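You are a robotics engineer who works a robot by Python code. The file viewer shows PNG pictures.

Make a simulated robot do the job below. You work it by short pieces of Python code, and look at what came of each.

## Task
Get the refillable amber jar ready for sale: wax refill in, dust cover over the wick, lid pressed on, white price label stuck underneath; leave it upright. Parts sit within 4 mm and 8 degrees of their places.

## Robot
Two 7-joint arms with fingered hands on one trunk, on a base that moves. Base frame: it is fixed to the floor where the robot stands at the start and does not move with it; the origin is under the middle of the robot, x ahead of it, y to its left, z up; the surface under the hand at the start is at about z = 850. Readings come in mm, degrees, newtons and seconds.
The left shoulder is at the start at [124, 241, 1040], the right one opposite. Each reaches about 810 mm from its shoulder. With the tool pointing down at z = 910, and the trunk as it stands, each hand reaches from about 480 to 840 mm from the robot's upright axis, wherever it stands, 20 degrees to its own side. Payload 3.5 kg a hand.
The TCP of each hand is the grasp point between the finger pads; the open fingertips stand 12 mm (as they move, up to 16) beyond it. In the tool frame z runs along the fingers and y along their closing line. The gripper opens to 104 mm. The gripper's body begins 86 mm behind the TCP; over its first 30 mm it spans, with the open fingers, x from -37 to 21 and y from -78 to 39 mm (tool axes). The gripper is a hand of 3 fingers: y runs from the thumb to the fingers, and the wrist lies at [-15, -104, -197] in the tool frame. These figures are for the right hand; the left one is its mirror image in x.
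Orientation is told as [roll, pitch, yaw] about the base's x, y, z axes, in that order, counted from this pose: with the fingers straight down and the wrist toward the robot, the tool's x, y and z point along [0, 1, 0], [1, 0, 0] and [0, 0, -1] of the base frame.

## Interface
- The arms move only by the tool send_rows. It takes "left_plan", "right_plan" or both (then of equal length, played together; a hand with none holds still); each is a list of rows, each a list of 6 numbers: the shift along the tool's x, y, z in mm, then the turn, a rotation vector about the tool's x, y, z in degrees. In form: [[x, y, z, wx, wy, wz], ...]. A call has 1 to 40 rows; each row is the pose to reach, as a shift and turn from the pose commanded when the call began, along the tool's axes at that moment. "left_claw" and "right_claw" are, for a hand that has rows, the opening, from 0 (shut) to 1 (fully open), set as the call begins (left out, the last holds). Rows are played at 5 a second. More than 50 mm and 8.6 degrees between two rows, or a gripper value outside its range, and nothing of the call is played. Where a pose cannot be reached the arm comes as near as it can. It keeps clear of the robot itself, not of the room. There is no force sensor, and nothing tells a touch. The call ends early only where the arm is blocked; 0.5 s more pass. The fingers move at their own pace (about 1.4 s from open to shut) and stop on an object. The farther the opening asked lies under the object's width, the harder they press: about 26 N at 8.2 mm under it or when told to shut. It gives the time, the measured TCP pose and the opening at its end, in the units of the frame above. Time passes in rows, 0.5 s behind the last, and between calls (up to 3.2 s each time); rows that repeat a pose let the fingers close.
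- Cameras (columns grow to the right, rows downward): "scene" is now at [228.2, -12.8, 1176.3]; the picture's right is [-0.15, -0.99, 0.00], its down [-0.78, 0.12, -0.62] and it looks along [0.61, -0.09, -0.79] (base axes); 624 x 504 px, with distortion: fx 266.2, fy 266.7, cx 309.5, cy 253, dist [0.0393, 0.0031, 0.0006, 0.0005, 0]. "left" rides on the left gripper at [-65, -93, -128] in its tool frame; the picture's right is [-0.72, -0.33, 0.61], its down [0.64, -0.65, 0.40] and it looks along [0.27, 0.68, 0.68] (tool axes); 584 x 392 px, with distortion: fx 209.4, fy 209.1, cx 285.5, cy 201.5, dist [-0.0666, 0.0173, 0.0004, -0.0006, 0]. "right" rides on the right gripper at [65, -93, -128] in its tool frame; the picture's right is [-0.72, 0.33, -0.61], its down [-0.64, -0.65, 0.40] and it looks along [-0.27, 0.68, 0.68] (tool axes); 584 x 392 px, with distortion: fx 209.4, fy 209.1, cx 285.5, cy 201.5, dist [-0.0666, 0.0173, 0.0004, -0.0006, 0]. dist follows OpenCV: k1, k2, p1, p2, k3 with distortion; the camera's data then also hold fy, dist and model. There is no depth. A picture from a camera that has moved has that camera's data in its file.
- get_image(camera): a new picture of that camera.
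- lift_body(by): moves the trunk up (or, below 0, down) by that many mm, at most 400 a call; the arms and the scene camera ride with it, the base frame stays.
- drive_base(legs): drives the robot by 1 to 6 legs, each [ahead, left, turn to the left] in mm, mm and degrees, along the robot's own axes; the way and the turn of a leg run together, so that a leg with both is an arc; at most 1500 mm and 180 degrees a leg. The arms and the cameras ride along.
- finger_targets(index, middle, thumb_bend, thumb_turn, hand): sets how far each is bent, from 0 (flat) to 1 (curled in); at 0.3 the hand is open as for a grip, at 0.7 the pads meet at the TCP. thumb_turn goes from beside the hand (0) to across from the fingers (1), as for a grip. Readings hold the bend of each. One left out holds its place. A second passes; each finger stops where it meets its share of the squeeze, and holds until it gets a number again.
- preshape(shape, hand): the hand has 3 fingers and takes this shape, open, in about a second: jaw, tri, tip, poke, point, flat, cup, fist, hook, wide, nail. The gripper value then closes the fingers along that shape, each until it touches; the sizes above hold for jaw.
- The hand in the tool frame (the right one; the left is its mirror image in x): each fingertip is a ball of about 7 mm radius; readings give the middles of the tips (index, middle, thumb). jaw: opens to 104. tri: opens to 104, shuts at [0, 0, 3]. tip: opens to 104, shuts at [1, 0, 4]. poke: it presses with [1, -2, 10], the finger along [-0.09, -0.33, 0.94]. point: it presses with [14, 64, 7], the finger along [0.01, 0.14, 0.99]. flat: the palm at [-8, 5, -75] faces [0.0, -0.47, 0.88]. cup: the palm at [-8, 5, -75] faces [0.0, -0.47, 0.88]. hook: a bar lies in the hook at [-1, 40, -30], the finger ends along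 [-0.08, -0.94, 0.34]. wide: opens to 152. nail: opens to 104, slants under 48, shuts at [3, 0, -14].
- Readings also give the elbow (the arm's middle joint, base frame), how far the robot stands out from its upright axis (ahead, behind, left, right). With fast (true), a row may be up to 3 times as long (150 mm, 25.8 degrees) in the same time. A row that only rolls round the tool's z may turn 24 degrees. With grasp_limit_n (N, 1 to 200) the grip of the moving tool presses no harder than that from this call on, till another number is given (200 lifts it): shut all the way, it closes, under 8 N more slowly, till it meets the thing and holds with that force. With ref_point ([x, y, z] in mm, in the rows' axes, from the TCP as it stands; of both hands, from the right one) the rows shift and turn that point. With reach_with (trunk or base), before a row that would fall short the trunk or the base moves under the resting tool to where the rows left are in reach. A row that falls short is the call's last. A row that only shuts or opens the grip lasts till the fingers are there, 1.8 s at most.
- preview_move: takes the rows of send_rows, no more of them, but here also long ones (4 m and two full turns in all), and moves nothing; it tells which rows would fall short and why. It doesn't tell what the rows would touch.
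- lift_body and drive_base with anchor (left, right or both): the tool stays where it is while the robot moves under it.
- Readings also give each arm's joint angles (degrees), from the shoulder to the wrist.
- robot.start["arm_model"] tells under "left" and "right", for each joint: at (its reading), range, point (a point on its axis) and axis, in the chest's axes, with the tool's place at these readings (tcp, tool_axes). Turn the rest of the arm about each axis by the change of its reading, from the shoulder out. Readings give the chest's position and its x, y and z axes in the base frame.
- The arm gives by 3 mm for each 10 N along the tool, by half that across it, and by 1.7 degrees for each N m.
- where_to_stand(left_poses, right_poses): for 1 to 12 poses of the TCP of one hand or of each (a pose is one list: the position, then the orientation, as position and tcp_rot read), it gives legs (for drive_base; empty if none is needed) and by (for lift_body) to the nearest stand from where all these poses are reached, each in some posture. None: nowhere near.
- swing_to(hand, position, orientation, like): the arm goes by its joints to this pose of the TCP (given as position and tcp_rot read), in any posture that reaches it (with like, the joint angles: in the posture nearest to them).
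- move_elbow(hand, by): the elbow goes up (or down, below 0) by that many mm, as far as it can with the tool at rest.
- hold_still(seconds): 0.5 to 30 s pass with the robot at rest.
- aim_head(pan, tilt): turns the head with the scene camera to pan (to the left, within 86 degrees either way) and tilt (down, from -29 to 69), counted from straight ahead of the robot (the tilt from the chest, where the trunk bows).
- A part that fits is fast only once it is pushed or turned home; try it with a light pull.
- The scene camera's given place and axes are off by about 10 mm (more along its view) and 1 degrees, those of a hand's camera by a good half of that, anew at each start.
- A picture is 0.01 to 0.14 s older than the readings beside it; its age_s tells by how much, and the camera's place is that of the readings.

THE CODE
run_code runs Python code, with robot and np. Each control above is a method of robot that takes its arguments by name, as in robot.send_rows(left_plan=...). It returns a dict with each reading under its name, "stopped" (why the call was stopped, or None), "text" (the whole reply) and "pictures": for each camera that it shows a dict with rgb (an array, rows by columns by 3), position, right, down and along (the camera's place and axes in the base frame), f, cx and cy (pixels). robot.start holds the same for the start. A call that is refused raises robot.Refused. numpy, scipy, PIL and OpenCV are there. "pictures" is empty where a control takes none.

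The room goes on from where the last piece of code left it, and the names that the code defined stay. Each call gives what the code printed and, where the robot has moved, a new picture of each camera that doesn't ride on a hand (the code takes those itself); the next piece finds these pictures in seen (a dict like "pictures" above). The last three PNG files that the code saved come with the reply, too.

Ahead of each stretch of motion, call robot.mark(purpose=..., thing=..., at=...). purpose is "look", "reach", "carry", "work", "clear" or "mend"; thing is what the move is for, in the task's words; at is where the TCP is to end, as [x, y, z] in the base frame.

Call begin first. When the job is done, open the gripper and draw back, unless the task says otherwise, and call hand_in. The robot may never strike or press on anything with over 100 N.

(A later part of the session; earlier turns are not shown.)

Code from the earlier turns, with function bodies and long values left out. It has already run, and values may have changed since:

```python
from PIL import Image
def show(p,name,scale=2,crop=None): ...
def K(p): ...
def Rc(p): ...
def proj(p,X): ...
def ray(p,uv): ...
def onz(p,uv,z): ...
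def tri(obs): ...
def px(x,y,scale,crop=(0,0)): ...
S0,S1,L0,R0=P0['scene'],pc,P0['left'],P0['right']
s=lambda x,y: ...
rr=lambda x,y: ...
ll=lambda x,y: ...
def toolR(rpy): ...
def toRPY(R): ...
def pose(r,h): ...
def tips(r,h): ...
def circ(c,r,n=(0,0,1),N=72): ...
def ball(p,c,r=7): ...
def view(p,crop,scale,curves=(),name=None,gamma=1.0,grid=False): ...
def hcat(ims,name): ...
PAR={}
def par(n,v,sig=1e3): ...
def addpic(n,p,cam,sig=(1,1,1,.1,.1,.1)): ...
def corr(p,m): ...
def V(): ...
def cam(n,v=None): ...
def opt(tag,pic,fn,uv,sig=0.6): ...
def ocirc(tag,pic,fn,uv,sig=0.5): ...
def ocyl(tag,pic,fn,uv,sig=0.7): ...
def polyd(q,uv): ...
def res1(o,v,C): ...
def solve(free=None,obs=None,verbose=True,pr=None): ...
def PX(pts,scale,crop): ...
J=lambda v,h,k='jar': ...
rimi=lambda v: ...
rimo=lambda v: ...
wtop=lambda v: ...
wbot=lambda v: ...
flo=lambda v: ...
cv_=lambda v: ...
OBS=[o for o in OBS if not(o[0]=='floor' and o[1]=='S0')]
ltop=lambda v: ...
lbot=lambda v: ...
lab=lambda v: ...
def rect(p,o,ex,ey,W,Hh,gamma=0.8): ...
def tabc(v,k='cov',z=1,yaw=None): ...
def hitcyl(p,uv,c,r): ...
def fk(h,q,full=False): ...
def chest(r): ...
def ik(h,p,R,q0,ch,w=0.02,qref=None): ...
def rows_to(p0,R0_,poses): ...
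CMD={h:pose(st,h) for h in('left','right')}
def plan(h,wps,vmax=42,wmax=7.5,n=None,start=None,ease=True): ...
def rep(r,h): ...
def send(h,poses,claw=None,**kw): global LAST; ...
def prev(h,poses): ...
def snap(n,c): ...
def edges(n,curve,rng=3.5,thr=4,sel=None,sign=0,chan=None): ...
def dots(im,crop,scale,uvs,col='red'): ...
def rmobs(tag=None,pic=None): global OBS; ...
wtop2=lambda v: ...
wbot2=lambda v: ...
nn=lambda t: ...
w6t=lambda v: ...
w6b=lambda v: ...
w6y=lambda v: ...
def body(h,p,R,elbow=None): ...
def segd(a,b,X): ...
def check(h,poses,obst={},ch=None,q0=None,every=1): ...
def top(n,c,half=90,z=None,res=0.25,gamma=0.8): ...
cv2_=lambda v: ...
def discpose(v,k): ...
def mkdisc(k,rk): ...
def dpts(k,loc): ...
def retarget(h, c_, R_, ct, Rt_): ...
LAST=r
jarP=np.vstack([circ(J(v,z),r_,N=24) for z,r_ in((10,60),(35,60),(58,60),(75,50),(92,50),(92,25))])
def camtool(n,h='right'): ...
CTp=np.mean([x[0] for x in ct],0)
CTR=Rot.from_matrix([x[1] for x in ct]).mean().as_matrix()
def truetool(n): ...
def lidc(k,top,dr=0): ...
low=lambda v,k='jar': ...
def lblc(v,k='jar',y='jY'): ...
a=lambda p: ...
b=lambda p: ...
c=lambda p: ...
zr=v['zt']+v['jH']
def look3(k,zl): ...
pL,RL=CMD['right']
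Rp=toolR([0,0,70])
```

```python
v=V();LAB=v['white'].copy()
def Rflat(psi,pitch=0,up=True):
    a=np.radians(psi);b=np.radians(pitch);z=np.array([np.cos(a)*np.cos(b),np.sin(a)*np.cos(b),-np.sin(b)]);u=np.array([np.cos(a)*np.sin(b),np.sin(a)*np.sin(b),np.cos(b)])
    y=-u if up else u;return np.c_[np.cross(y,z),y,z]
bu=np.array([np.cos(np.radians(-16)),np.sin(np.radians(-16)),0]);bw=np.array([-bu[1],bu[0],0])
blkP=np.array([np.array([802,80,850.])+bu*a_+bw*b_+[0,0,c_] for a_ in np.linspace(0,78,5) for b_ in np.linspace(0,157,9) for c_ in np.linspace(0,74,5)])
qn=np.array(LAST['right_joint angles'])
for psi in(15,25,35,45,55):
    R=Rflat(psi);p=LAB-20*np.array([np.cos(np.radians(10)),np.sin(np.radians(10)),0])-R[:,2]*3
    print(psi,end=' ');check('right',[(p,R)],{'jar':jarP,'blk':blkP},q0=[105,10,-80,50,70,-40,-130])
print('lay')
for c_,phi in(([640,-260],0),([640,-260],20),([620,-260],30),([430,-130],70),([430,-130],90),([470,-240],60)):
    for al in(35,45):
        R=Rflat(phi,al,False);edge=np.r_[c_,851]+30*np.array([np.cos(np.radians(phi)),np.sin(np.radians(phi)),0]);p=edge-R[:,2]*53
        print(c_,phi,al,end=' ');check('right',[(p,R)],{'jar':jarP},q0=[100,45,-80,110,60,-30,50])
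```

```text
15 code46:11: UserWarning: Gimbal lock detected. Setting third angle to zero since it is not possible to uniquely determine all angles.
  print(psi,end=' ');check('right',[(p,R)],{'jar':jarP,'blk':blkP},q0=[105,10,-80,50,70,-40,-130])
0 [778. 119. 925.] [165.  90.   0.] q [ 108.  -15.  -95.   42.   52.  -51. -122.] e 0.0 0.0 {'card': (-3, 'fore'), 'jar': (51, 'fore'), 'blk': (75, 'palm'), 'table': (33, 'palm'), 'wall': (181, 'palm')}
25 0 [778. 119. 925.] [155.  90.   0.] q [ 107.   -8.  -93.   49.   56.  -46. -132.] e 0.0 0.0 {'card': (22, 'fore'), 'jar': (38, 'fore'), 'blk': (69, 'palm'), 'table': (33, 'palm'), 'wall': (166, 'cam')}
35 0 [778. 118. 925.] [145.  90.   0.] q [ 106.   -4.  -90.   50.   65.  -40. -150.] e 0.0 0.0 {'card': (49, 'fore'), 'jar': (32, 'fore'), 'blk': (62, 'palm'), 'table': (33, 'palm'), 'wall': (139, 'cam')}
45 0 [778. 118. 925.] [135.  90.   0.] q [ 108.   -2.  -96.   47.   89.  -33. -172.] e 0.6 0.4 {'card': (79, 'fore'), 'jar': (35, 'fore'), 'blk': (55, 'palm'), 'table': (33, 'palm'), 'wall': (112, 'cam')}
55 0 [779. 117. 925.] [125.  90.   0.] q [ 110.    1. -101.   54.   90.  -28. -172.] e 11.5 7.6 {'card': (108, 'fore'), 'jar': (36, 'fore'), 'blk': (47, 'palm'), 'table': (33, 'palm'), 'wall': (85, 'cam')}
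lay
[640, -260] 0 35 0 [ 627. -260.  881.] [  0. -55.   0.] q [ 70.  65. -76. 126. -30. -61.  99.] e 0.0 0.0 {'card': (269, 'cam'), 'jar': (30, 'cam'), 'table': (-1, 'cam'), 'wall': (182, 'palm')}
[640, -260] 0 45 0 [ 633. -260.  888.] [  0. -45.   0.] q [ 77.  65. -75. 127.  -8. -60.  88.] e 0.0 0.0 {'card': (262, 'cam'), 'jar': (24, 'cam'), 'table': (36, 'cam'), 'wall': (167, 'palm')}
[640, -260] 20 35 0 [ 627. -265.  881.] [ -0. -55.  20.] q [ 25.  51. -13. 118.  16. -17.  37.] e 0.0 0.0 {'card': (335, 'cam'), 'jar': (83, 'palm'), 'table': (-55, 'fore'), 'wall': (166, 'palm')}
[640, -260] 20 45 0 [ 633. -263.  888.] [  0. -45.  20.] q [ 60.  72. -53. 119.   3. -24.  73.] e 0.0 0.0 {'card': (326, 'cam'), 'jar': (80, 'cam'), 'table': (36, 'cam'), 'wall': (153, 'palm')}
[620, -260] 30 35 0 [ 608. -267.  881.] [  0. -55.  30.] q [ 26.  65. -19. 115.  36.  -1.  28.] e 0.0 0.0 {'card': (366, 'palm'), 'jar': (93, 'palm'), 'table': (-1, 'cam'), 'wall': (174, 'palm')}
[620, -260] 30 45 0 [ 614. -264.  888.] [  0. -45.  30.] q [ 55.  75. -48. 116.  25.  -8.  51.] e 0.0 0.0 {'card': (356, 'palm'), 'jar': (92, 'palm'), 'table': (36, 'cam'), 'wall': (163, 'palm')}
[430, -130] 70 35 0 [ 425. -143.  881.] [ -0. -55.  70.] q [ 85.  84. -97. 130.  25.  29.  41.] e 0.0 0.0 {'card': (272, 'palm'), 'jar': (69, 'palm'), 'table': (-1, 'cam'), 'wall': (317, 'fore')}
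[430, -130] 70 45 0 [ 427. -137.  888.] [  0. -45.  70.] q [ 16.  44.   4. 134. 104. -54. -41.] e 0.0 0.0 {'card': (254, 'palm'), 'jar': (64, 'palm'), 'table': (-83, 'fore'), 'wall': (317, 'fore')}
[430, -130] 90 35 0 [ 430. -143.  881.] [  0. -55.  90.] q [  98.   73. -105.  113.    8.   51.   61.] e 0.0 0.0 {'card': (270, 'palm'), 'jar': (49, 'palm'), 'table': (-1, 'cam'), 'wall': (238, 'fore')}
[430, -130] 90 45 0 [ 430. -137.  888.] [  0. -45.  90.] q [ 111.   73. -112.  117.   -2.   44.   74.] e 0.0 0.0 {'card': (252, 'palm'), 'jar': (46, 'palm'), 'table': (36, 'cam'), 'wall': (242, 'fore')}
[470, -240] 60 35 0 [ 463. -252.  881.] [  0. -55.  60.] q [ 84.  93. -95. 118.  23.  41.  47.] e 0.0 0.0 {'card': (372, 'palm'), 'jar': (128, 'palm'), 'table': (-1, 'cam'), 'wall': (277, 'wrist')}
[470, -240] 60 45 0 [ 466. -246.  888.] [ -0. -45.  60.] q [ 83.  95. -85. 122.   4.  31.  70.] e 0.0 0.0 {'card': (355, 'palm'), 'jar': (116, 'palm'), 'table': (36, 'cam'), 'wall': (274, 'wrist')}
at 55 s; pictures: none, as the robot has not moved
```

```python
import warnings;warnings.filterwarnings('ignore')
def body(h,p,R,elbow=None):
    m=np.array([1 if h=='right' else -1,1,1.])
    T=lambda q:p+R@(np.array(q)*m)
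    caps={'wrist':(T([-15,-104,-197]),T([-15,-70,-150]),52),'palm':(T([-10,-50,-125]),T([-8,5,-85]),36),'cam':(T([68,-102,-138]),T([15,-90,-150]),27),
          'fing':(T([-3,FO+5,3]),T([-3,FO*.5+30,-50]),17),'thumb':(T([0,-FO-5,3]),T([0,-FO*.4-30,-60]),12)}
    if elbow is not None: caps['fore']=(T([-15,-104,-197]),np.array(elbow),56)
    return caps
FO=17
Rlab=Rflat(31);dl=np.array([np.cos(np.radians(8)),np.sin(np.radians(8)),0])
pin=LAB-19.5*dl-Rlab[:,2]*3.5
pre=pin-Rlab[:,2]*45
def jpath(h,q0,q1,ch,n):
    cp,cR=ch;out=[]
    for s_ in np.linspace(0,1,n+1):
        t,R=fk(h,q0+(q1-q0)*s_);out.append((cp+cR@t,cR@R))
    return out
ch=chest(LAST);pa=np.array([550,-120,985.]);Ra=toolR([0,0,76])
qa=ik('right',pa,Ra,qn,ch)[0];pb=pre-Rlab[:,2]*12+[0,0,14];qb=ik('right',pb,Rlab,[106,0,-91,55,60,-43,-140],ch)[0];print(qa.round(0),qb.round(0))
jp=jpath('right',qa,qb,ch,6)
wps=[(np.array([546,-122,962.]),Rp)]+[(p+[0,-8*np.sin(np.pi*i/6),12*np.sin(np.pi*i/6)],R) for i,(p,R) in enumerate(jp)]+[(pre,Rlab)]
plb=plan('right',wps,vmax=40,wmax=8);print(len(plb))
check('right',plb,{'jar':jarP,'blk':blkP});prev('right',plb)
```

```text
[114.  41. -74.  93. 111. -76. -21.] [ 108.    7.  -91.   76.   52.  -51. -127.]
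22
0 [ 546. -122.  957.] [ 0.  0. 70.] q [112.  44. -76. 100. 106. -71. -13.] e 0.0 0.0 {'card': (158, 'fing'), 'jar': (-5, 'fing'), 'blk': (287, 'fing'), 'table': (86, 'fing'), 'wall': (209, 'fore')}
1 [ 550. -120.  985.] [-0. -0. 76.] q [114.  41. -74.  93. 110. -76. -21.] e 0.0 0.0 {'card': (147, 'fing'), 'jar': (23, 'fing'), 'blk': (291, 'fing'), 'table': (114, 'fing'), 'wall': (196, 'fore')}
2 [ 563. -116.  981.] [-6.  1. 81.] q [114.  39. -74.  93. 108. -76. -27.] e 0.0 0.0 {'card': (143, 'fing'), 'jar': (19, 'fing'), 'blk': (278, 'fing'), 'table': (109, 'fing'), 'wall': (198, 'fore')}
3 [ 584. -111.  971.] [-12.   3.  85.] q [114.  37. -75.  91. 104. -74. -34.] e 0.0 0.0 {'card': (140, 'palm'), 'jar': (9, 'fing'), 'blk': (258, 'fing'), 'table': (100, 'fing'), 'wall': (195, 'fore')}
4 [ 602. -105.  964.] [-18.   6.  90.] q [114.  35. -76.  89. 101. -73. -41.] e 0.0 0.0 {'card': (136, 'palm'), 'jar': (10, 'fing'), 'blk': (240, 'fing'), 'table': (92, 'fing'), 'wall': (193, 'wrist')}
5 [618. -99. 958.] [-24.   9.  94.] q [113.  33. -77.  88.  97. -72. -47.] e 0.0 0.0 {'card': (133, 'palm'), 'jar': (18, 'thumb'), 'blk': (224, 'fing'), 'table': (85, 'fing'), 'wall': (191, 'wrist')}
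6 [634. -92. 954.] [-29.  13.  98.] q [113.  31. -78.  87.  94. -70. -53.] e 0.0 0.0 {'card': (131, 'palm'), 'jar': (32, 'thumb'), 'blk': (209, 'fing'), 'table': (80, 'fing'), 'wall': (184, 'thumb')}
7 [648. -84. 951.] [-34.  17. 102.] q [113.  30. -79.  87.  91. -69. -59.] e 0.0 0.0 {'card': (129, 'palm'), 'jar': (45, 'fing'), 'blk': (194, 'fing'), 'table': (76, 'fing'), 'wall': (171, 'thumb')}
8 [662. -76. 948.] [-38.  22. 105.] q [113.  28. -80.  86.  88. -67. -65.] e 0.0 0.0 {'card': (128, 'palm'), 'jar': (44, 'palm'), 'blk': (179, 'fing'), 'table': (71, 'fing'), 'wall': (160, 'thumb')}
9 [674. -66. 946.] [-43.  26. 109.] q [113.  26. -82.  85.  85. -65. -71.] e 0.0 0.0 {'card': (123, 'wrist'), 'jar': (43, 'palm'), 'blk': (164, 'fing'), 'table': (68, 'fing'), 'wall': (151, 'thumb')}
10 [686. -56. 944.] [-47.  32. 112.] q [113.  25. -83.  84.  83. -63. -77.] e 0.0 0.0 {'card': (114, 'wrist'), 'jar': (43, 'palm'), 'blk': (150, 'fing'), 'table': (65, 'fing'), 'wall': (144, 'thumb')}
11 [696. -44. 943.] [-50.  37. 115.] q [113.  23. -84.  83.  80. -62. -82.] e 0.0 0.0 {'card': (105, 'wrist'), 'jar': (46, 'palm'), 'blk': (136, 'fing'), 'table': (62, 'fing'), 'wall': (138, 'thumb')}
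12 [705. -32. 942.] [-54.  43. 118.] q [113.  21. -86.  82.  77. -60. -88.] e 0.0 0.0 {'card': (97, 'wrist'), 'jar': (50, 'palm'), 'blk': (122, 'fing'), 'table': (60, 'fing'), 'wall': (134, 'thumb')}
13 [712. -18. 942.] [-57.  49. 120.] q [113.  19. -88.  82.  74. -58. -93.] e 0.0 0.0 {'card': (88, 'fore'), 'jar': (54, 'palm'), 'blk': (108, 'fing'), 'table': (58, 'fing'), 'wall': (132, 'thumb')}
14 [719.  -4. 941.] [-60.  55. 123.] q [113.  17. -89.  81.  72. -56. -98.] e 0.0 0.0 {'card': (77, 'fore'), 'jar': (59, 'palm'), 'blk': (95, 'fing'), 'table': (56, 'fing'), 'wall': (132, 'thumb')}
15 [725.  12. 941.] [-63.  61. 126.] q [ 113.   15.  -91.   80.   69.  -54. -103.] e 0.0 0.0 {'card': (67, 'fore'), 'jar': (61, 'wrist'), 'blk': (82, 'fing'), 'table': (52, 'fing'), 'wall': (133, 'thumb')}
16 [728.  28. 941.] [-66.  67. 128.] q [ 113.   14.  -93.   79.   66.  -52. -107.] e 0.0 0.0 {'card': (58, 'fore'), 'jar': (60, 'wrist'), 'blk': (71, 'fing'), 'table': (46, 'fing'), 'wall': (137, 'thumb')}
17 [728.  45. 940.] [-68.  74. 130.] q [ 113.   12.  -95.   79.   63.  -50. -111.] e 0.0 0.0 {'card': (47, 'fore'), 'jar': (62, 'wrist'), 'blk': (64, 'fing'), 'table': (41, 'fing'), 'wall': (144, 'thumb')}
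18 [728.  63. 940.] [-71.  80. 133.] q [ 114.   10.  -97.   78.   60.  -49. -115.] e 0.0 0.0 {'card': (36, 'fore'), 'jar': (61, 'fore'), 'blk': (58, 'fing'), 'table': (37, 'fing'), 'wall': (152, 'thumb')}
19 [729.  81. 939.] [-73.  86. 135.] q [ 114.    7.  -99.   77.   58.  -47. -120.] e 0.0 0.0 {'card': (28, 'fore'), 'jar': (56, 'fore'), 'blk': (57, 'fing'), 'table': (34, 'fing'), 'wall': (160, 'fing')}
20 [731.  92. 936.] [  -8.   90. -157.] q [ 114.    6. -100.   75.   56.  -45. -122.] e 0.0 0.0 {'card': (25, 'fore'), 'jar': (51, 'fore'), 'blk': (55, 'fing'), 'table': (30, 'fing'), 'wall': (160, 'fing')}
21 [739.  96. 925.] [149.  90.   0.] q [ 112.    4. -100.   71.   56.  -43. -124.] e 0.0 0.0 {'card': (29, 'fore'), 'jar': (41, 'fore'), 'blk': (48, 'fing'), 'table': (18, 'fing'), 'wall': (154, 'fing')}
every row is in reach
right fingertips at the last pose, as now bent (base frame): [[745.0, 92.0, 924.0], [737.0, 105.0, 924.0], [740.0, 97.0, 928.0]]
at 55 s; pictures: scene
```

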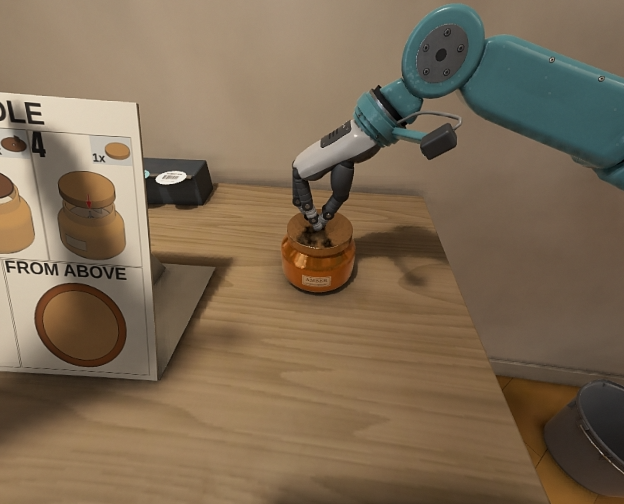

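```python
Rlab=Rflat(36);pin=LAB-19.5*dl-Rlab[:,2]*3.5;pre=pin-Rlab[:,2]*42+[2,-4,0]
pa=np.array([552,-120,992.]);qa=ik('right',pa,Ra,qn,ch)[0];pb=pre+[-10,-16,12];qb=ik('right',pb,Rlab,[106,0,-91,55,60,-43,-140],ch)[0]
jp=jpath('right',qa,qb,ch,6)
st0=(np.array([546,-122,966.]),Rp)
plb=plan('right',[(p+[0,-8*np.sin(np.pi*i/6),20*np.sin(np.pi*(i/6)**.7)],R) for i,(p,R) in enumerate(jp)]+[(pre,Rlab)],vmax=40,wmax=8,start=st0)
check('right',plb+[(pin,Rlab)],{'jar':jarP,'blk':blkP},every=2)
robot.mark(purpose="clear",thing="lid",at=[546,-122,966])
r=send('right',[(np.array([546,-122,952.]),Rp),st0])
robot.mark(purpose="reach",thing="white price label",at=[float(x) for x in pin.round(0)])
r=send('right',plb,claw=0.2)
snap('R27','right');snap('S27','scene');snap('L27','left');PAR['e_R27'][2]=np.array([3,3,3,.3,.3,.3])
v=V();t9=tips(r,'right');print(t9.round(1))
cur=[circ(*lab(v)),circ(v['teal'],30),v['blk_top_far_r'][None],J(v,0,'blk_bot_near_r')[None]]
view(cam('R27'),(0,0,584,392),2.5,cur+[ball(cam('R27'),t) for t in t9],'a.png',0.7)
view(cam('S27'),(130,120,290,240),8,cur+[ball(cam('S27'),t) for t in t9],'b.png',0.7)
view(cam('L27'),(270,100,450,220),7,cur+[ball(cam('L27'),t) for t in t9],'c.png',0.7)
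```

```text
0 [ 549. -121.  986.] [-0. -0. 74.] q [115.  42. -74.  94. 110. -76. -18.] e 0.0 0.0 {'card': (148, 'fing'), 'jar': (24, 'fing'), 'blk': (292, 'fing'), 'table': (115, 'fing'), 'wall': (200, 'fore')}
2 [ 578. -114.  988.] [-10.   2.  83.] q [115.  38. -74.  90. 107. -76. -32.] e 0.0 0.0 {'card': (140, 'fing'), 'jar': (26, 'fing'), 'blk': (268, 'fing'), 'table': (117, 'fing'), 'wall': (193, 'fore')}
4 [ 614. -103.  979.] [-22.   6.  93.] q [115.  34. -75.  87. 101. -73. -46.] e 0.0 0.0 {'card': (133, 'palm'), 'jar': (27, 'fing'), 'blk': (234, 'fing'), 'table': (106, 'fing'), 'wall': (188, 'wrist')}
6 [644. -91. 969.] [-32.  13. 101.] q [114.  31. -77.  85.  95. -70. -59.] e 0.0 0.0 {'card': (130, 'palm'), 'jar': (47, 'fing'), 'blk': (204, 'fing'), 'table': (95, 'fing'), 'wall': (173, 'thumb')}
8 [672. -76. 962.] [-41.  22. 108.] q [113.  28. -79.  84.  90. -67. -72.] e 0.0 0.0 {'card': (130, 'palm'), 'jar': (55, 'palm'), 'blk': (175, 'fing'), 'table': (85, 'fing'), 'wall': (150, 'thumb')}
10 [695. -57. 956.] [-49.  32. 115.] q [112.  25. -81.  83.  84. -62. -85.] e 0.0 0.0 {'card': (123, 'wrist'), 'jar': (48, 'palm'), 'blk': (147, 'fing'), 'table': (76, 'fing'), 'wall': (134, 'thumb')}
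12 [713. -35. 951.] [-56.  44. 120.] q [112.  22. -84.  82.  79. -58. -96.] e 0.0 0.0 {'card': (110, 'wrist'), 'jar': (50, 'palm'), 'blk': (120, 'fing'), 'table': (68, 'fing'), 'wall': (125, 'thumb')}
14 [727.  -9. 947.] [-63.  56. 126.] q [ 111.   20.  -87.   80.   74.  -54. -107.] e 0.0 0.0 {'card': (97, 'fore'), 'jar': (56, 'palm'), 'blk': (93, 'fing'), 'table': (62, 'fing'), 'wall': (123, 'thumb')}
16 [734.  19. 944.] [-68.  68. 131.] q [ 111.   17.  -90.   79.   69.  -50. -118.] e 0.0 0.0 {'card': (82, 'fore'), 'jar': (54, 'wrist'), 'blk': (70, 'fing'), 'table': (48, 'fing'), 'wall': (128, 'thumb')}
18 [735.  48. 941.] [-73.  81. 136.] q [ 111.   14.  -94.   78.   64.  -46. -127.] e 0.0 0.0 {'card': (69, 'fore'), 'jar': (50, 'wrist'), 'blk': (56, 'fing'), 'table': (38, 'fing'), 'wall': (141, 'thumb')}
20 [739.  81. 933.] [ -10.   90. -154.] q [ 111.    9.  -96.   74.   61.  -41. -135.] e 0.0 0.0 {'card': (55, 'fore'), 'jar': (42, 'fore'), 'blk': (45, 'fing'), 'table': (26, 'fing'), 'wall': (149, 'fing')}
22 [778. 119. 925.] [144.  90.   0.] q [ 107.   -4.  -94.   50.   70.  -38. -151.] e 0.0 0.0 {'card': (52, 'fore'), 'jar': (35, 'fore'), 'blk': (18, 'fing'), 'table': (18, 'fing'), 'wall': (126, 'fing')}
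t 56.3 stopped None chest [104.9, 0.2, 1044.4] [3.5, -2.0, -0.1]
right pos [ 546.4 -121.7  965.6] rpy [0.4, 0.2, 70.0] err [ 0.4  0.3 -0.4] [-0.1  0.4 -0. ] w 0.1 tips [[5.8, 1.9, 4.4], [-9.4, 1.3, 2.6], [-1.1, -2.4, 1.1]] bend [0.71, 0.72, 0.73, 1.0] q [113.1, 43.9, -74.8, 98.9, 106.3, -72.5, -13.1] elbow [358.1, -431.8, 1070.7]
t 61.1 stopped None chest [104.0, -0.1, 1045.6] [3.5, -2.0, -0.1]
right pos [746.3  89.2 924.1] rpy [-78.1, 89.9, 138.0] err [ 0.2 -0.6 -0.6] [0.1 0.1 0.1] w 30.1 tips [[6.1, 22.2, 3.8], [-11.2, 21.8, 3.3], [0.8, -23.0, 3.2]] bend [0.59, 0.58, 0.58, 1.0] q [108.9, 7.0, -95.6, 70.2, 60.3, -40.9, -136.3] elbow [424.8, -251.2, 1048.1]
[[752.9  86.5 901.9]
 [742.3 100.2 902.3]
 [749.4  90.4 947.1]]
at 61 s; pictures: scene, a.png, b.png, c.png
```

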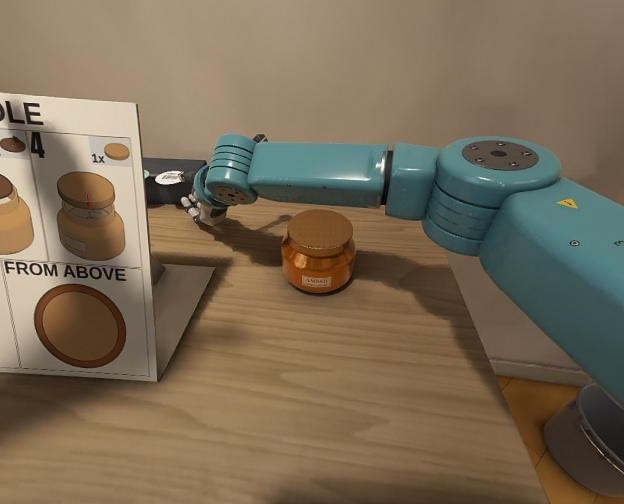

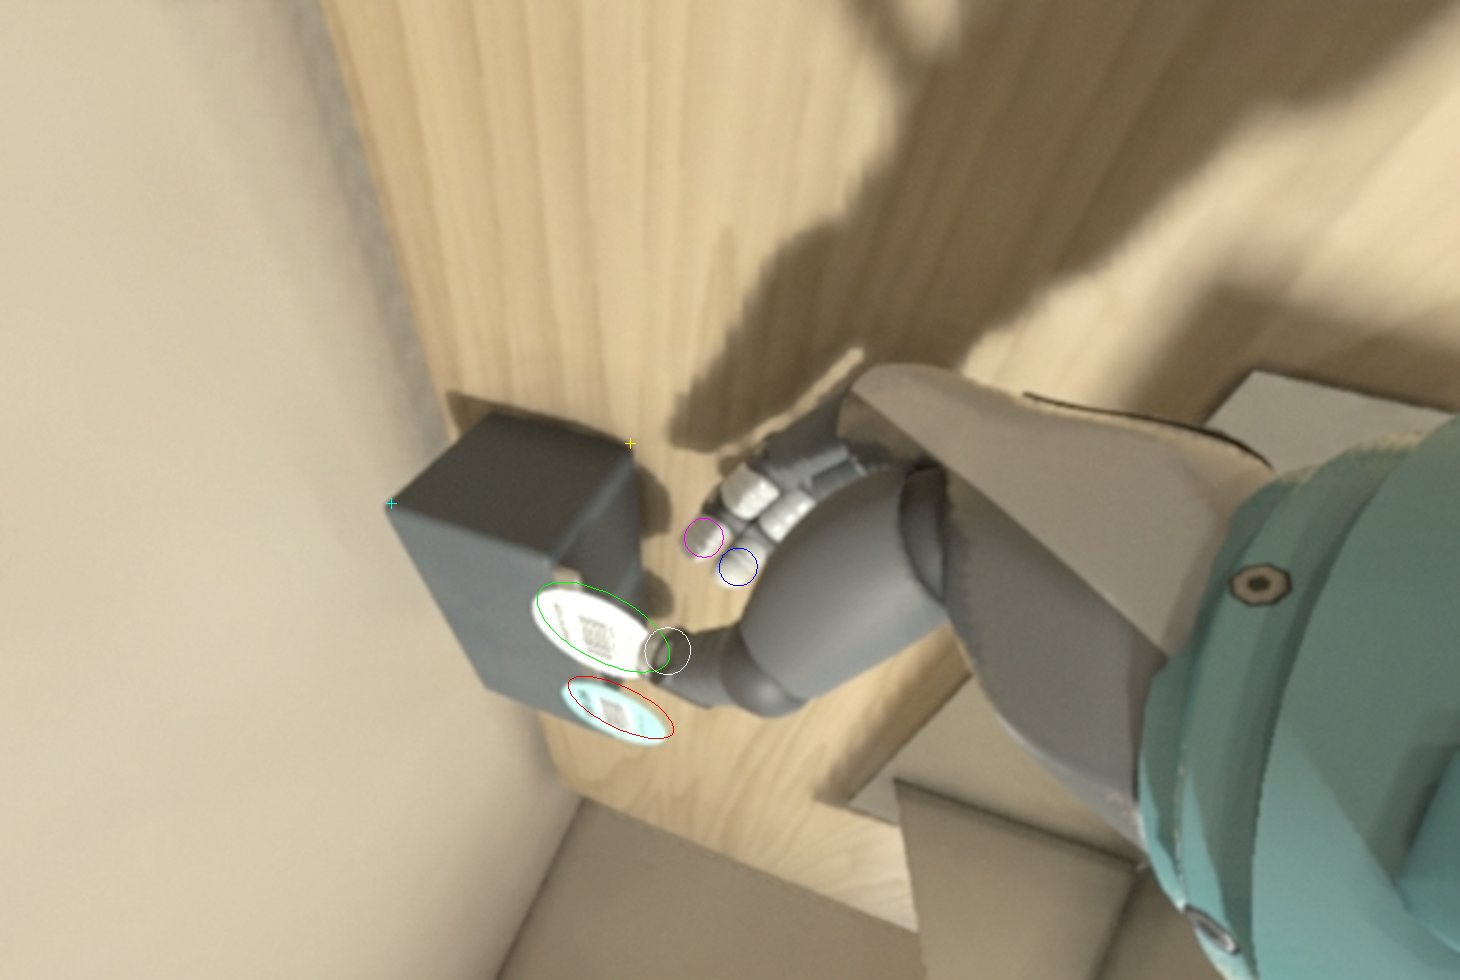

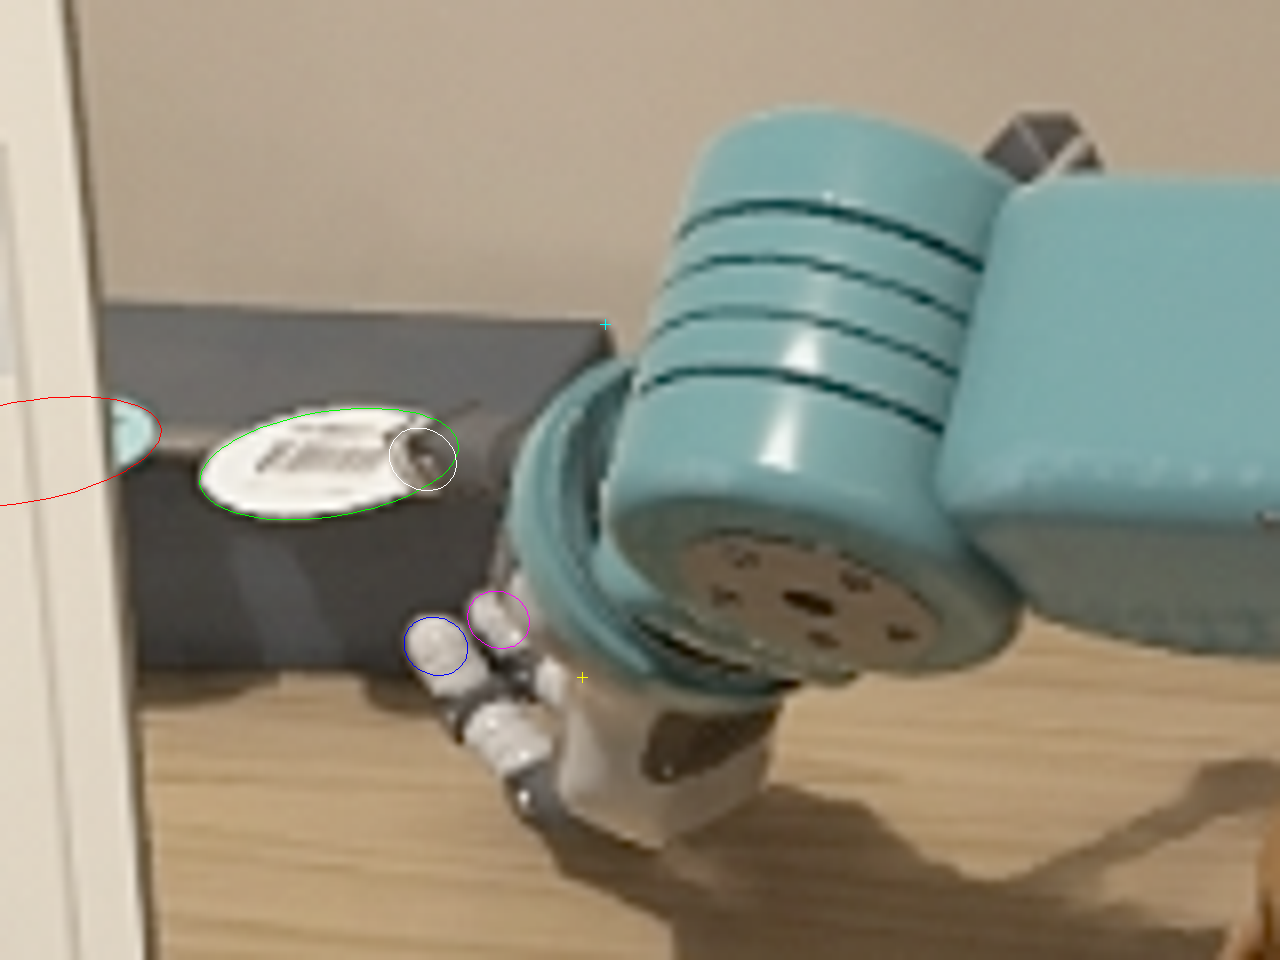

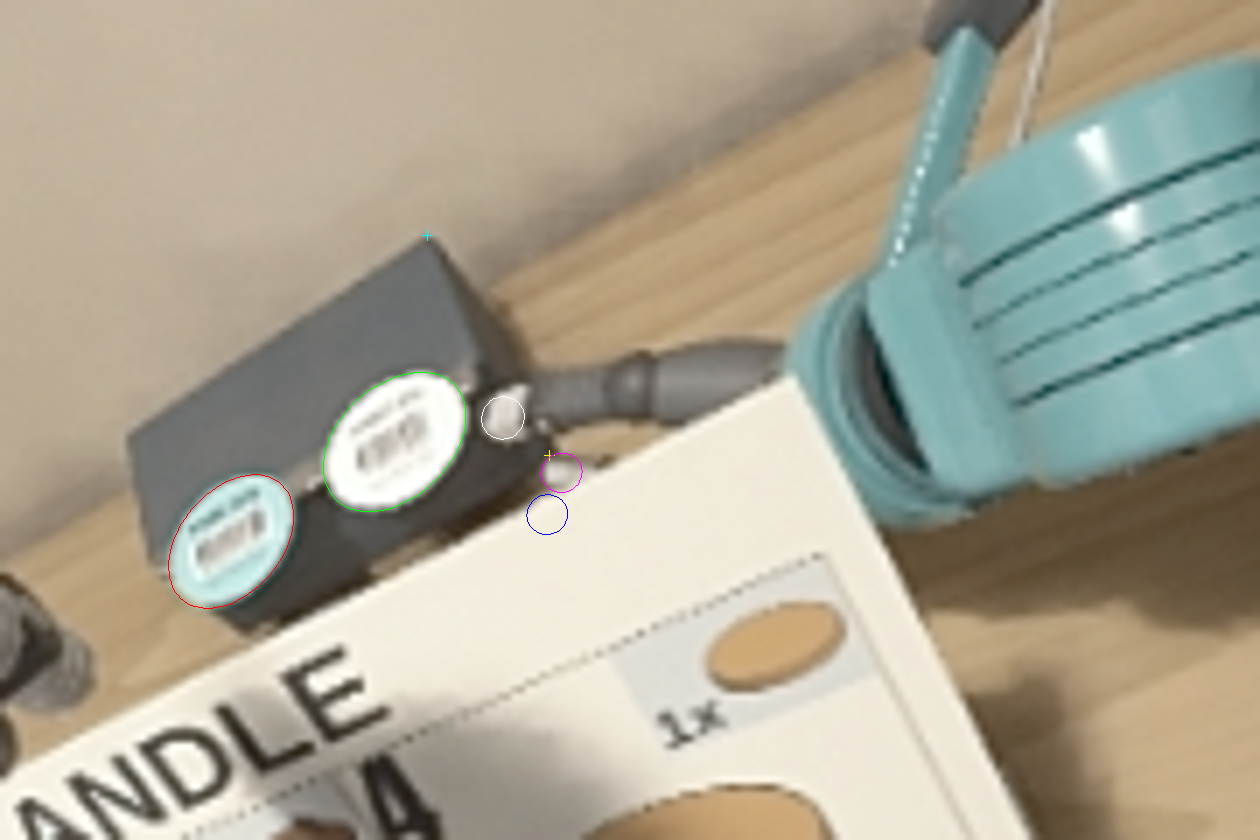

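```python
view(cam('R27'),(200,200,310,310),11,[circ(*lab(v))],'a.png',1.0)
e=edges('R27',circ(*lab(v),N=36),4.5,5,lambda q:q[0]<254 and q[1]<269,-1,[0,0,1])
ocirc('lab','R27',lab,e,.5)
tl_=lambda v:(v['teal'],v['labR'])
e2=edges('R27',circ(*tl_(v),N=36),4.5,5,lambda q:q[0]<240 or q[1]>290,-1,[0,0,1]);ocirc('teal','R27',tl_,e2,.6)
opt('blk_top_far_r','R27',lambda v:v['blk_top_far_r'],PX([(385,507)],2.5,(0,0)),1)
opt('blk_bot_near_r','R27',lambda v:J(v,0,'blk_bot_near_r'),PX([(632,448)],2.5,(0,0)),1)
ocirc('lab','L27',lab,edges('L27',circ(*lab(v),N=24),2,5,None,-1),.5)
ocirc('teal','L27',tl_,edges('L27',circ(*tl_(v),N=24),2,5,None,-1),.5)
ocirc('lab','S27',lab,edges('S27',circ(*lab(v),N=24),2,5,lambda q:q[0]<176,-1),.5)
TP=np.array(LAST['right_fingertips'])
def ttips(n,TP,idx):
    def f(v):
        q=cam(n,v);R=Rc(q).T@CTR;return (q['position']-R@CTp+TP@R.T)[idx]
    return f
opt('tips','S27',ttips('R27',TP,[0,1]),PX([(498,618),(433,648)],8,(130,120)),.6)
opt('tips','L27',ttips('R27',TP,[2]),PX([(504,418)],7,(270,100)),.7)
solve(free=['white','teal','labR','e_R27','e_S27','e_L27','blk_top_far_r','blk_bot_near_r'],obs=[o for o in OBS if o[0] in('lab','white','teal','blk_top_far_r','blk_bot_near_r') or o[1] in('S27','L27')])
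v=V();tp,tR=truetool('R27');print('true',tp,'read',pose(LAST,'right')[0],'label in tool',(v['white']-tp)@tR)
im=view(cam('R27'),(200,200,310,310),11,[circ(*lab(v))]);dots(im,(200,200),11,e,'blue').save('a.png')
print(onz(cam('R27'),PX([(578,570),(583,590),(553,563)],2.5,(0,0)),v['white'][2]-.5))
```

```text
white [799.89 123.15 925.01] +- [0.8 0.4 0.5]
teal [821.81 196.29 924.62] +- [1.1 0.8 0.8]
blk_top_far_r [875.74  59.54 923.02] +- [2.5 0.9 1.4]
blk_bot_near_r [806.19  82.05] +- [1.4 1. ]
labR [29.59] +- [0.1]
e_R27 [ 0.51 -0.1   3.37  0.43  0.22 -0.06] +- [1.2 1.  1.3 0.2 0.2 0.2]
e_S27 [ 0.11  0.39  0.07 -0.04  0.01 -0.02] +- [0.8 0.8 0.9 0.1 0.1 0.1]
e_L27 [-0.19  0.32 -0.43 -0.02 -0.02 -0.  ] +- [0.8 0.8 1.  0.1 0.1 0.1]
big res: []
true [747.76544046  89.79313892 922.15827892] read [746.3  89.2 924.1] label in tool [ 3.59431349 -3.26419064 61.75556777]
[[790.15254561  81.63081614 924.50620693]
 [793.19330584  92.90966467 924.50620693]
 [800.03154411  79.43058358 924.50620693]]
at 61 s; pictures: a.png
```

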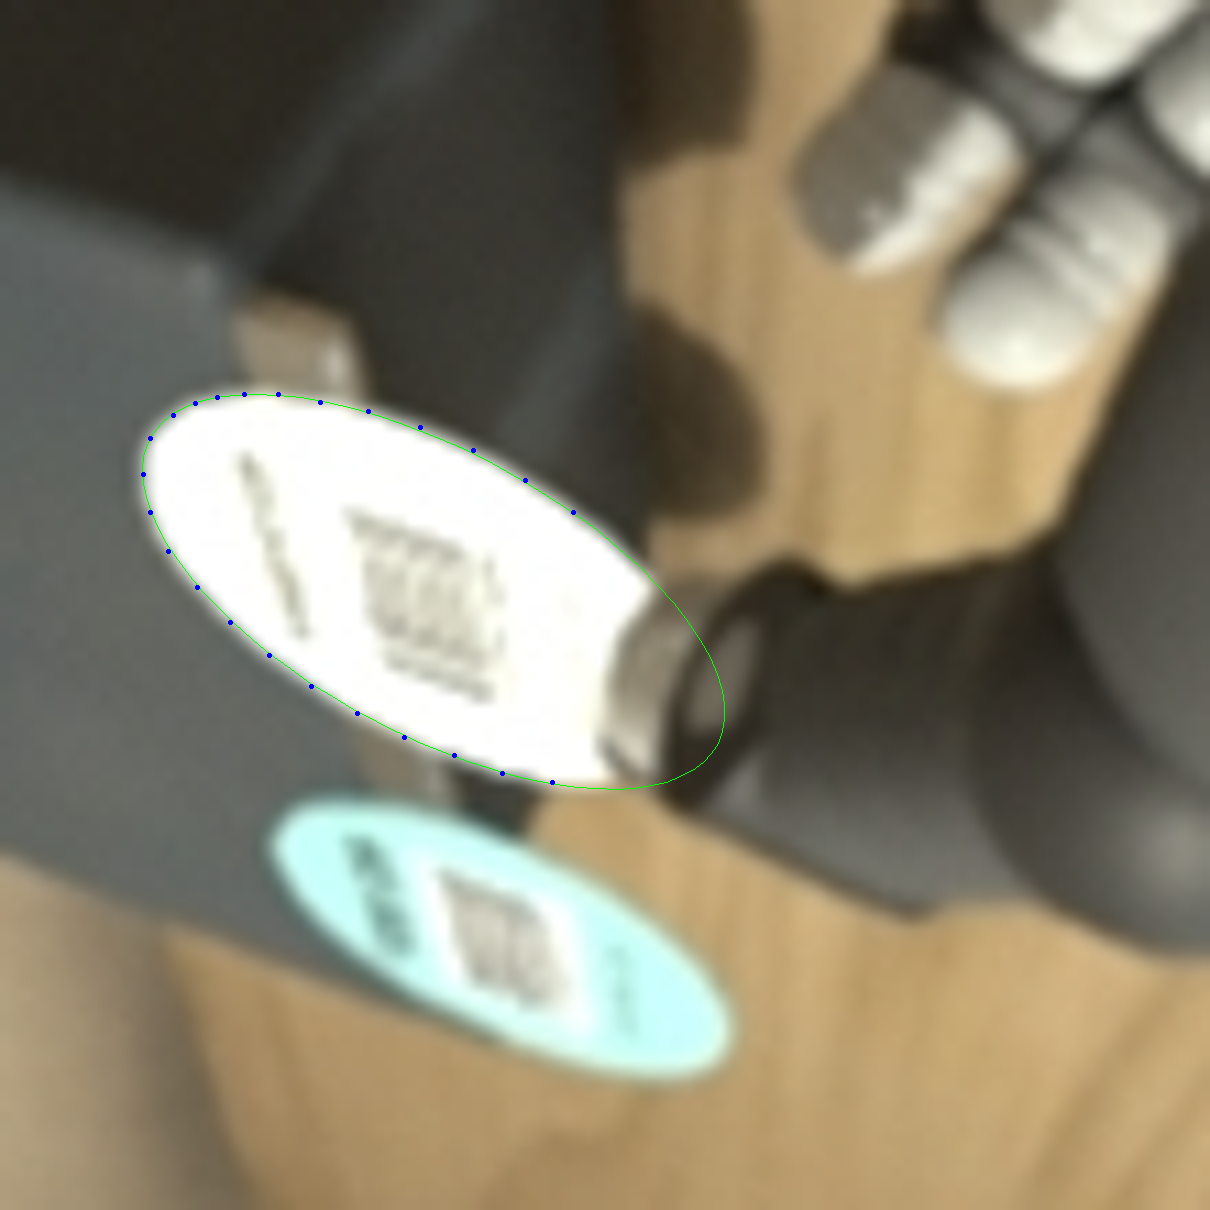

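```python
v=V();br,trr,bl=v['card_br'],v['card_tr'],v['card_bl'];ex=(br-bl);ey=(br-trr)
c5=bl+0.135*ex-0.265*ey;q5=np.array([c5,c5+ex/424*30,c5+ey/299*30])
def headcam(pan,tilt):
    a,b=np.radians([pan,tilt]);al=np.array([np.cos(a)*np.cos(b),np.sin(a)*np.cos(b),-np.sin(b)]);rt=np.array([np.sin(a),-np.cos(a),0])
    q=dict(S0);q['along']=al;q['right']=rt;q['down']=np.cross(al,rt);q['position']=np.array([140,0,1200.])+np.array([100*np.cos(a),100*np.sin(a),0]);return q
for pan,tilt in[(32,38),(10,20),(12,10),(14,0),(16,-5),(8,30),(4,40),(-2,50),(-8,60),(-14,68),(80,60),(86,20),(86,0)]:
    uv=proj(headcam(pan,tilt),q5);print(pan,tilt,uv[0].round(0),np.linalg.norm(uv[1]-uv[0]).round(1),np.linalg.norm(uv[2]-uv[0]).round(1),abs(np.linalg.det(uv[1:]-uv[0])).round(0))
```

```text
32 38 [237. 212.] 8.8 13.6 112.0
10 20 [ 95. 327.] 10.9 19.1 206.0
12 10 [ 97. 377.] 10.7 22.6 240.0
14 0 [ 91. 437.] 11.2 28.9 318.0
16 -5 [ 94. 471.] 11.6 32.8 370.0
8 30 [ 87. 282.] 11.6 17.3 196.0
4 40 [ 56. 244.] 13.5 17.5 224.0
-2 50 [ -4. 213.] 17.4 20.2 306.0
-8 60 [-81. 187.] 23.2 27.1 452.0
-14 68 [-170.  177.] 30.8 38.9 681.0
80 60 [519. 118.] 12.4 24.6 295.0
86 20 [552. 335.] 16.9 19.5 325.0
86 0 [609. 466.] 30.0 22.3 668.0
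at 61 s; pictures: none, as the robot has not moved
```

```python
robot.mark(purpose="look",thing="instruction card, step 5",at=[746,89,924])
r=robot.aim_head(pan=6,tilt=8);LAST=r
snap('S28','scene');print(proj(cam('S28'),q5))
hcat([rect(cam('S28'),bl-0.47*ey,0.28*ex,0.47*ey,700,830,1.2),rect(cam('S28'),bl-0.47*ey+0.25*ex,0.38*ex,0.47*ey,950,830,1.0)],'a.png')
im=rect(cam('S28'),bl-0.38*ey+0.03*ex,0.21*ex,0.22*ey,1200,890,1.0);A=np.array(im).astype(float).mean(2)
lo,hi=np.percentile(A[350:700,300:900],[2,98]);Image.fromarray((np.clip((A-lo)/(hi-lo),0,1)*255).astype(np.uint8)).save('b.png')
```

```text
[[ 17.05000117 446.32960649]
 [ 28.39613828 453.40017493]
 [  1.91511486 473.69183045]]
at 63 s; pictures: scene, a.png, b.png
```

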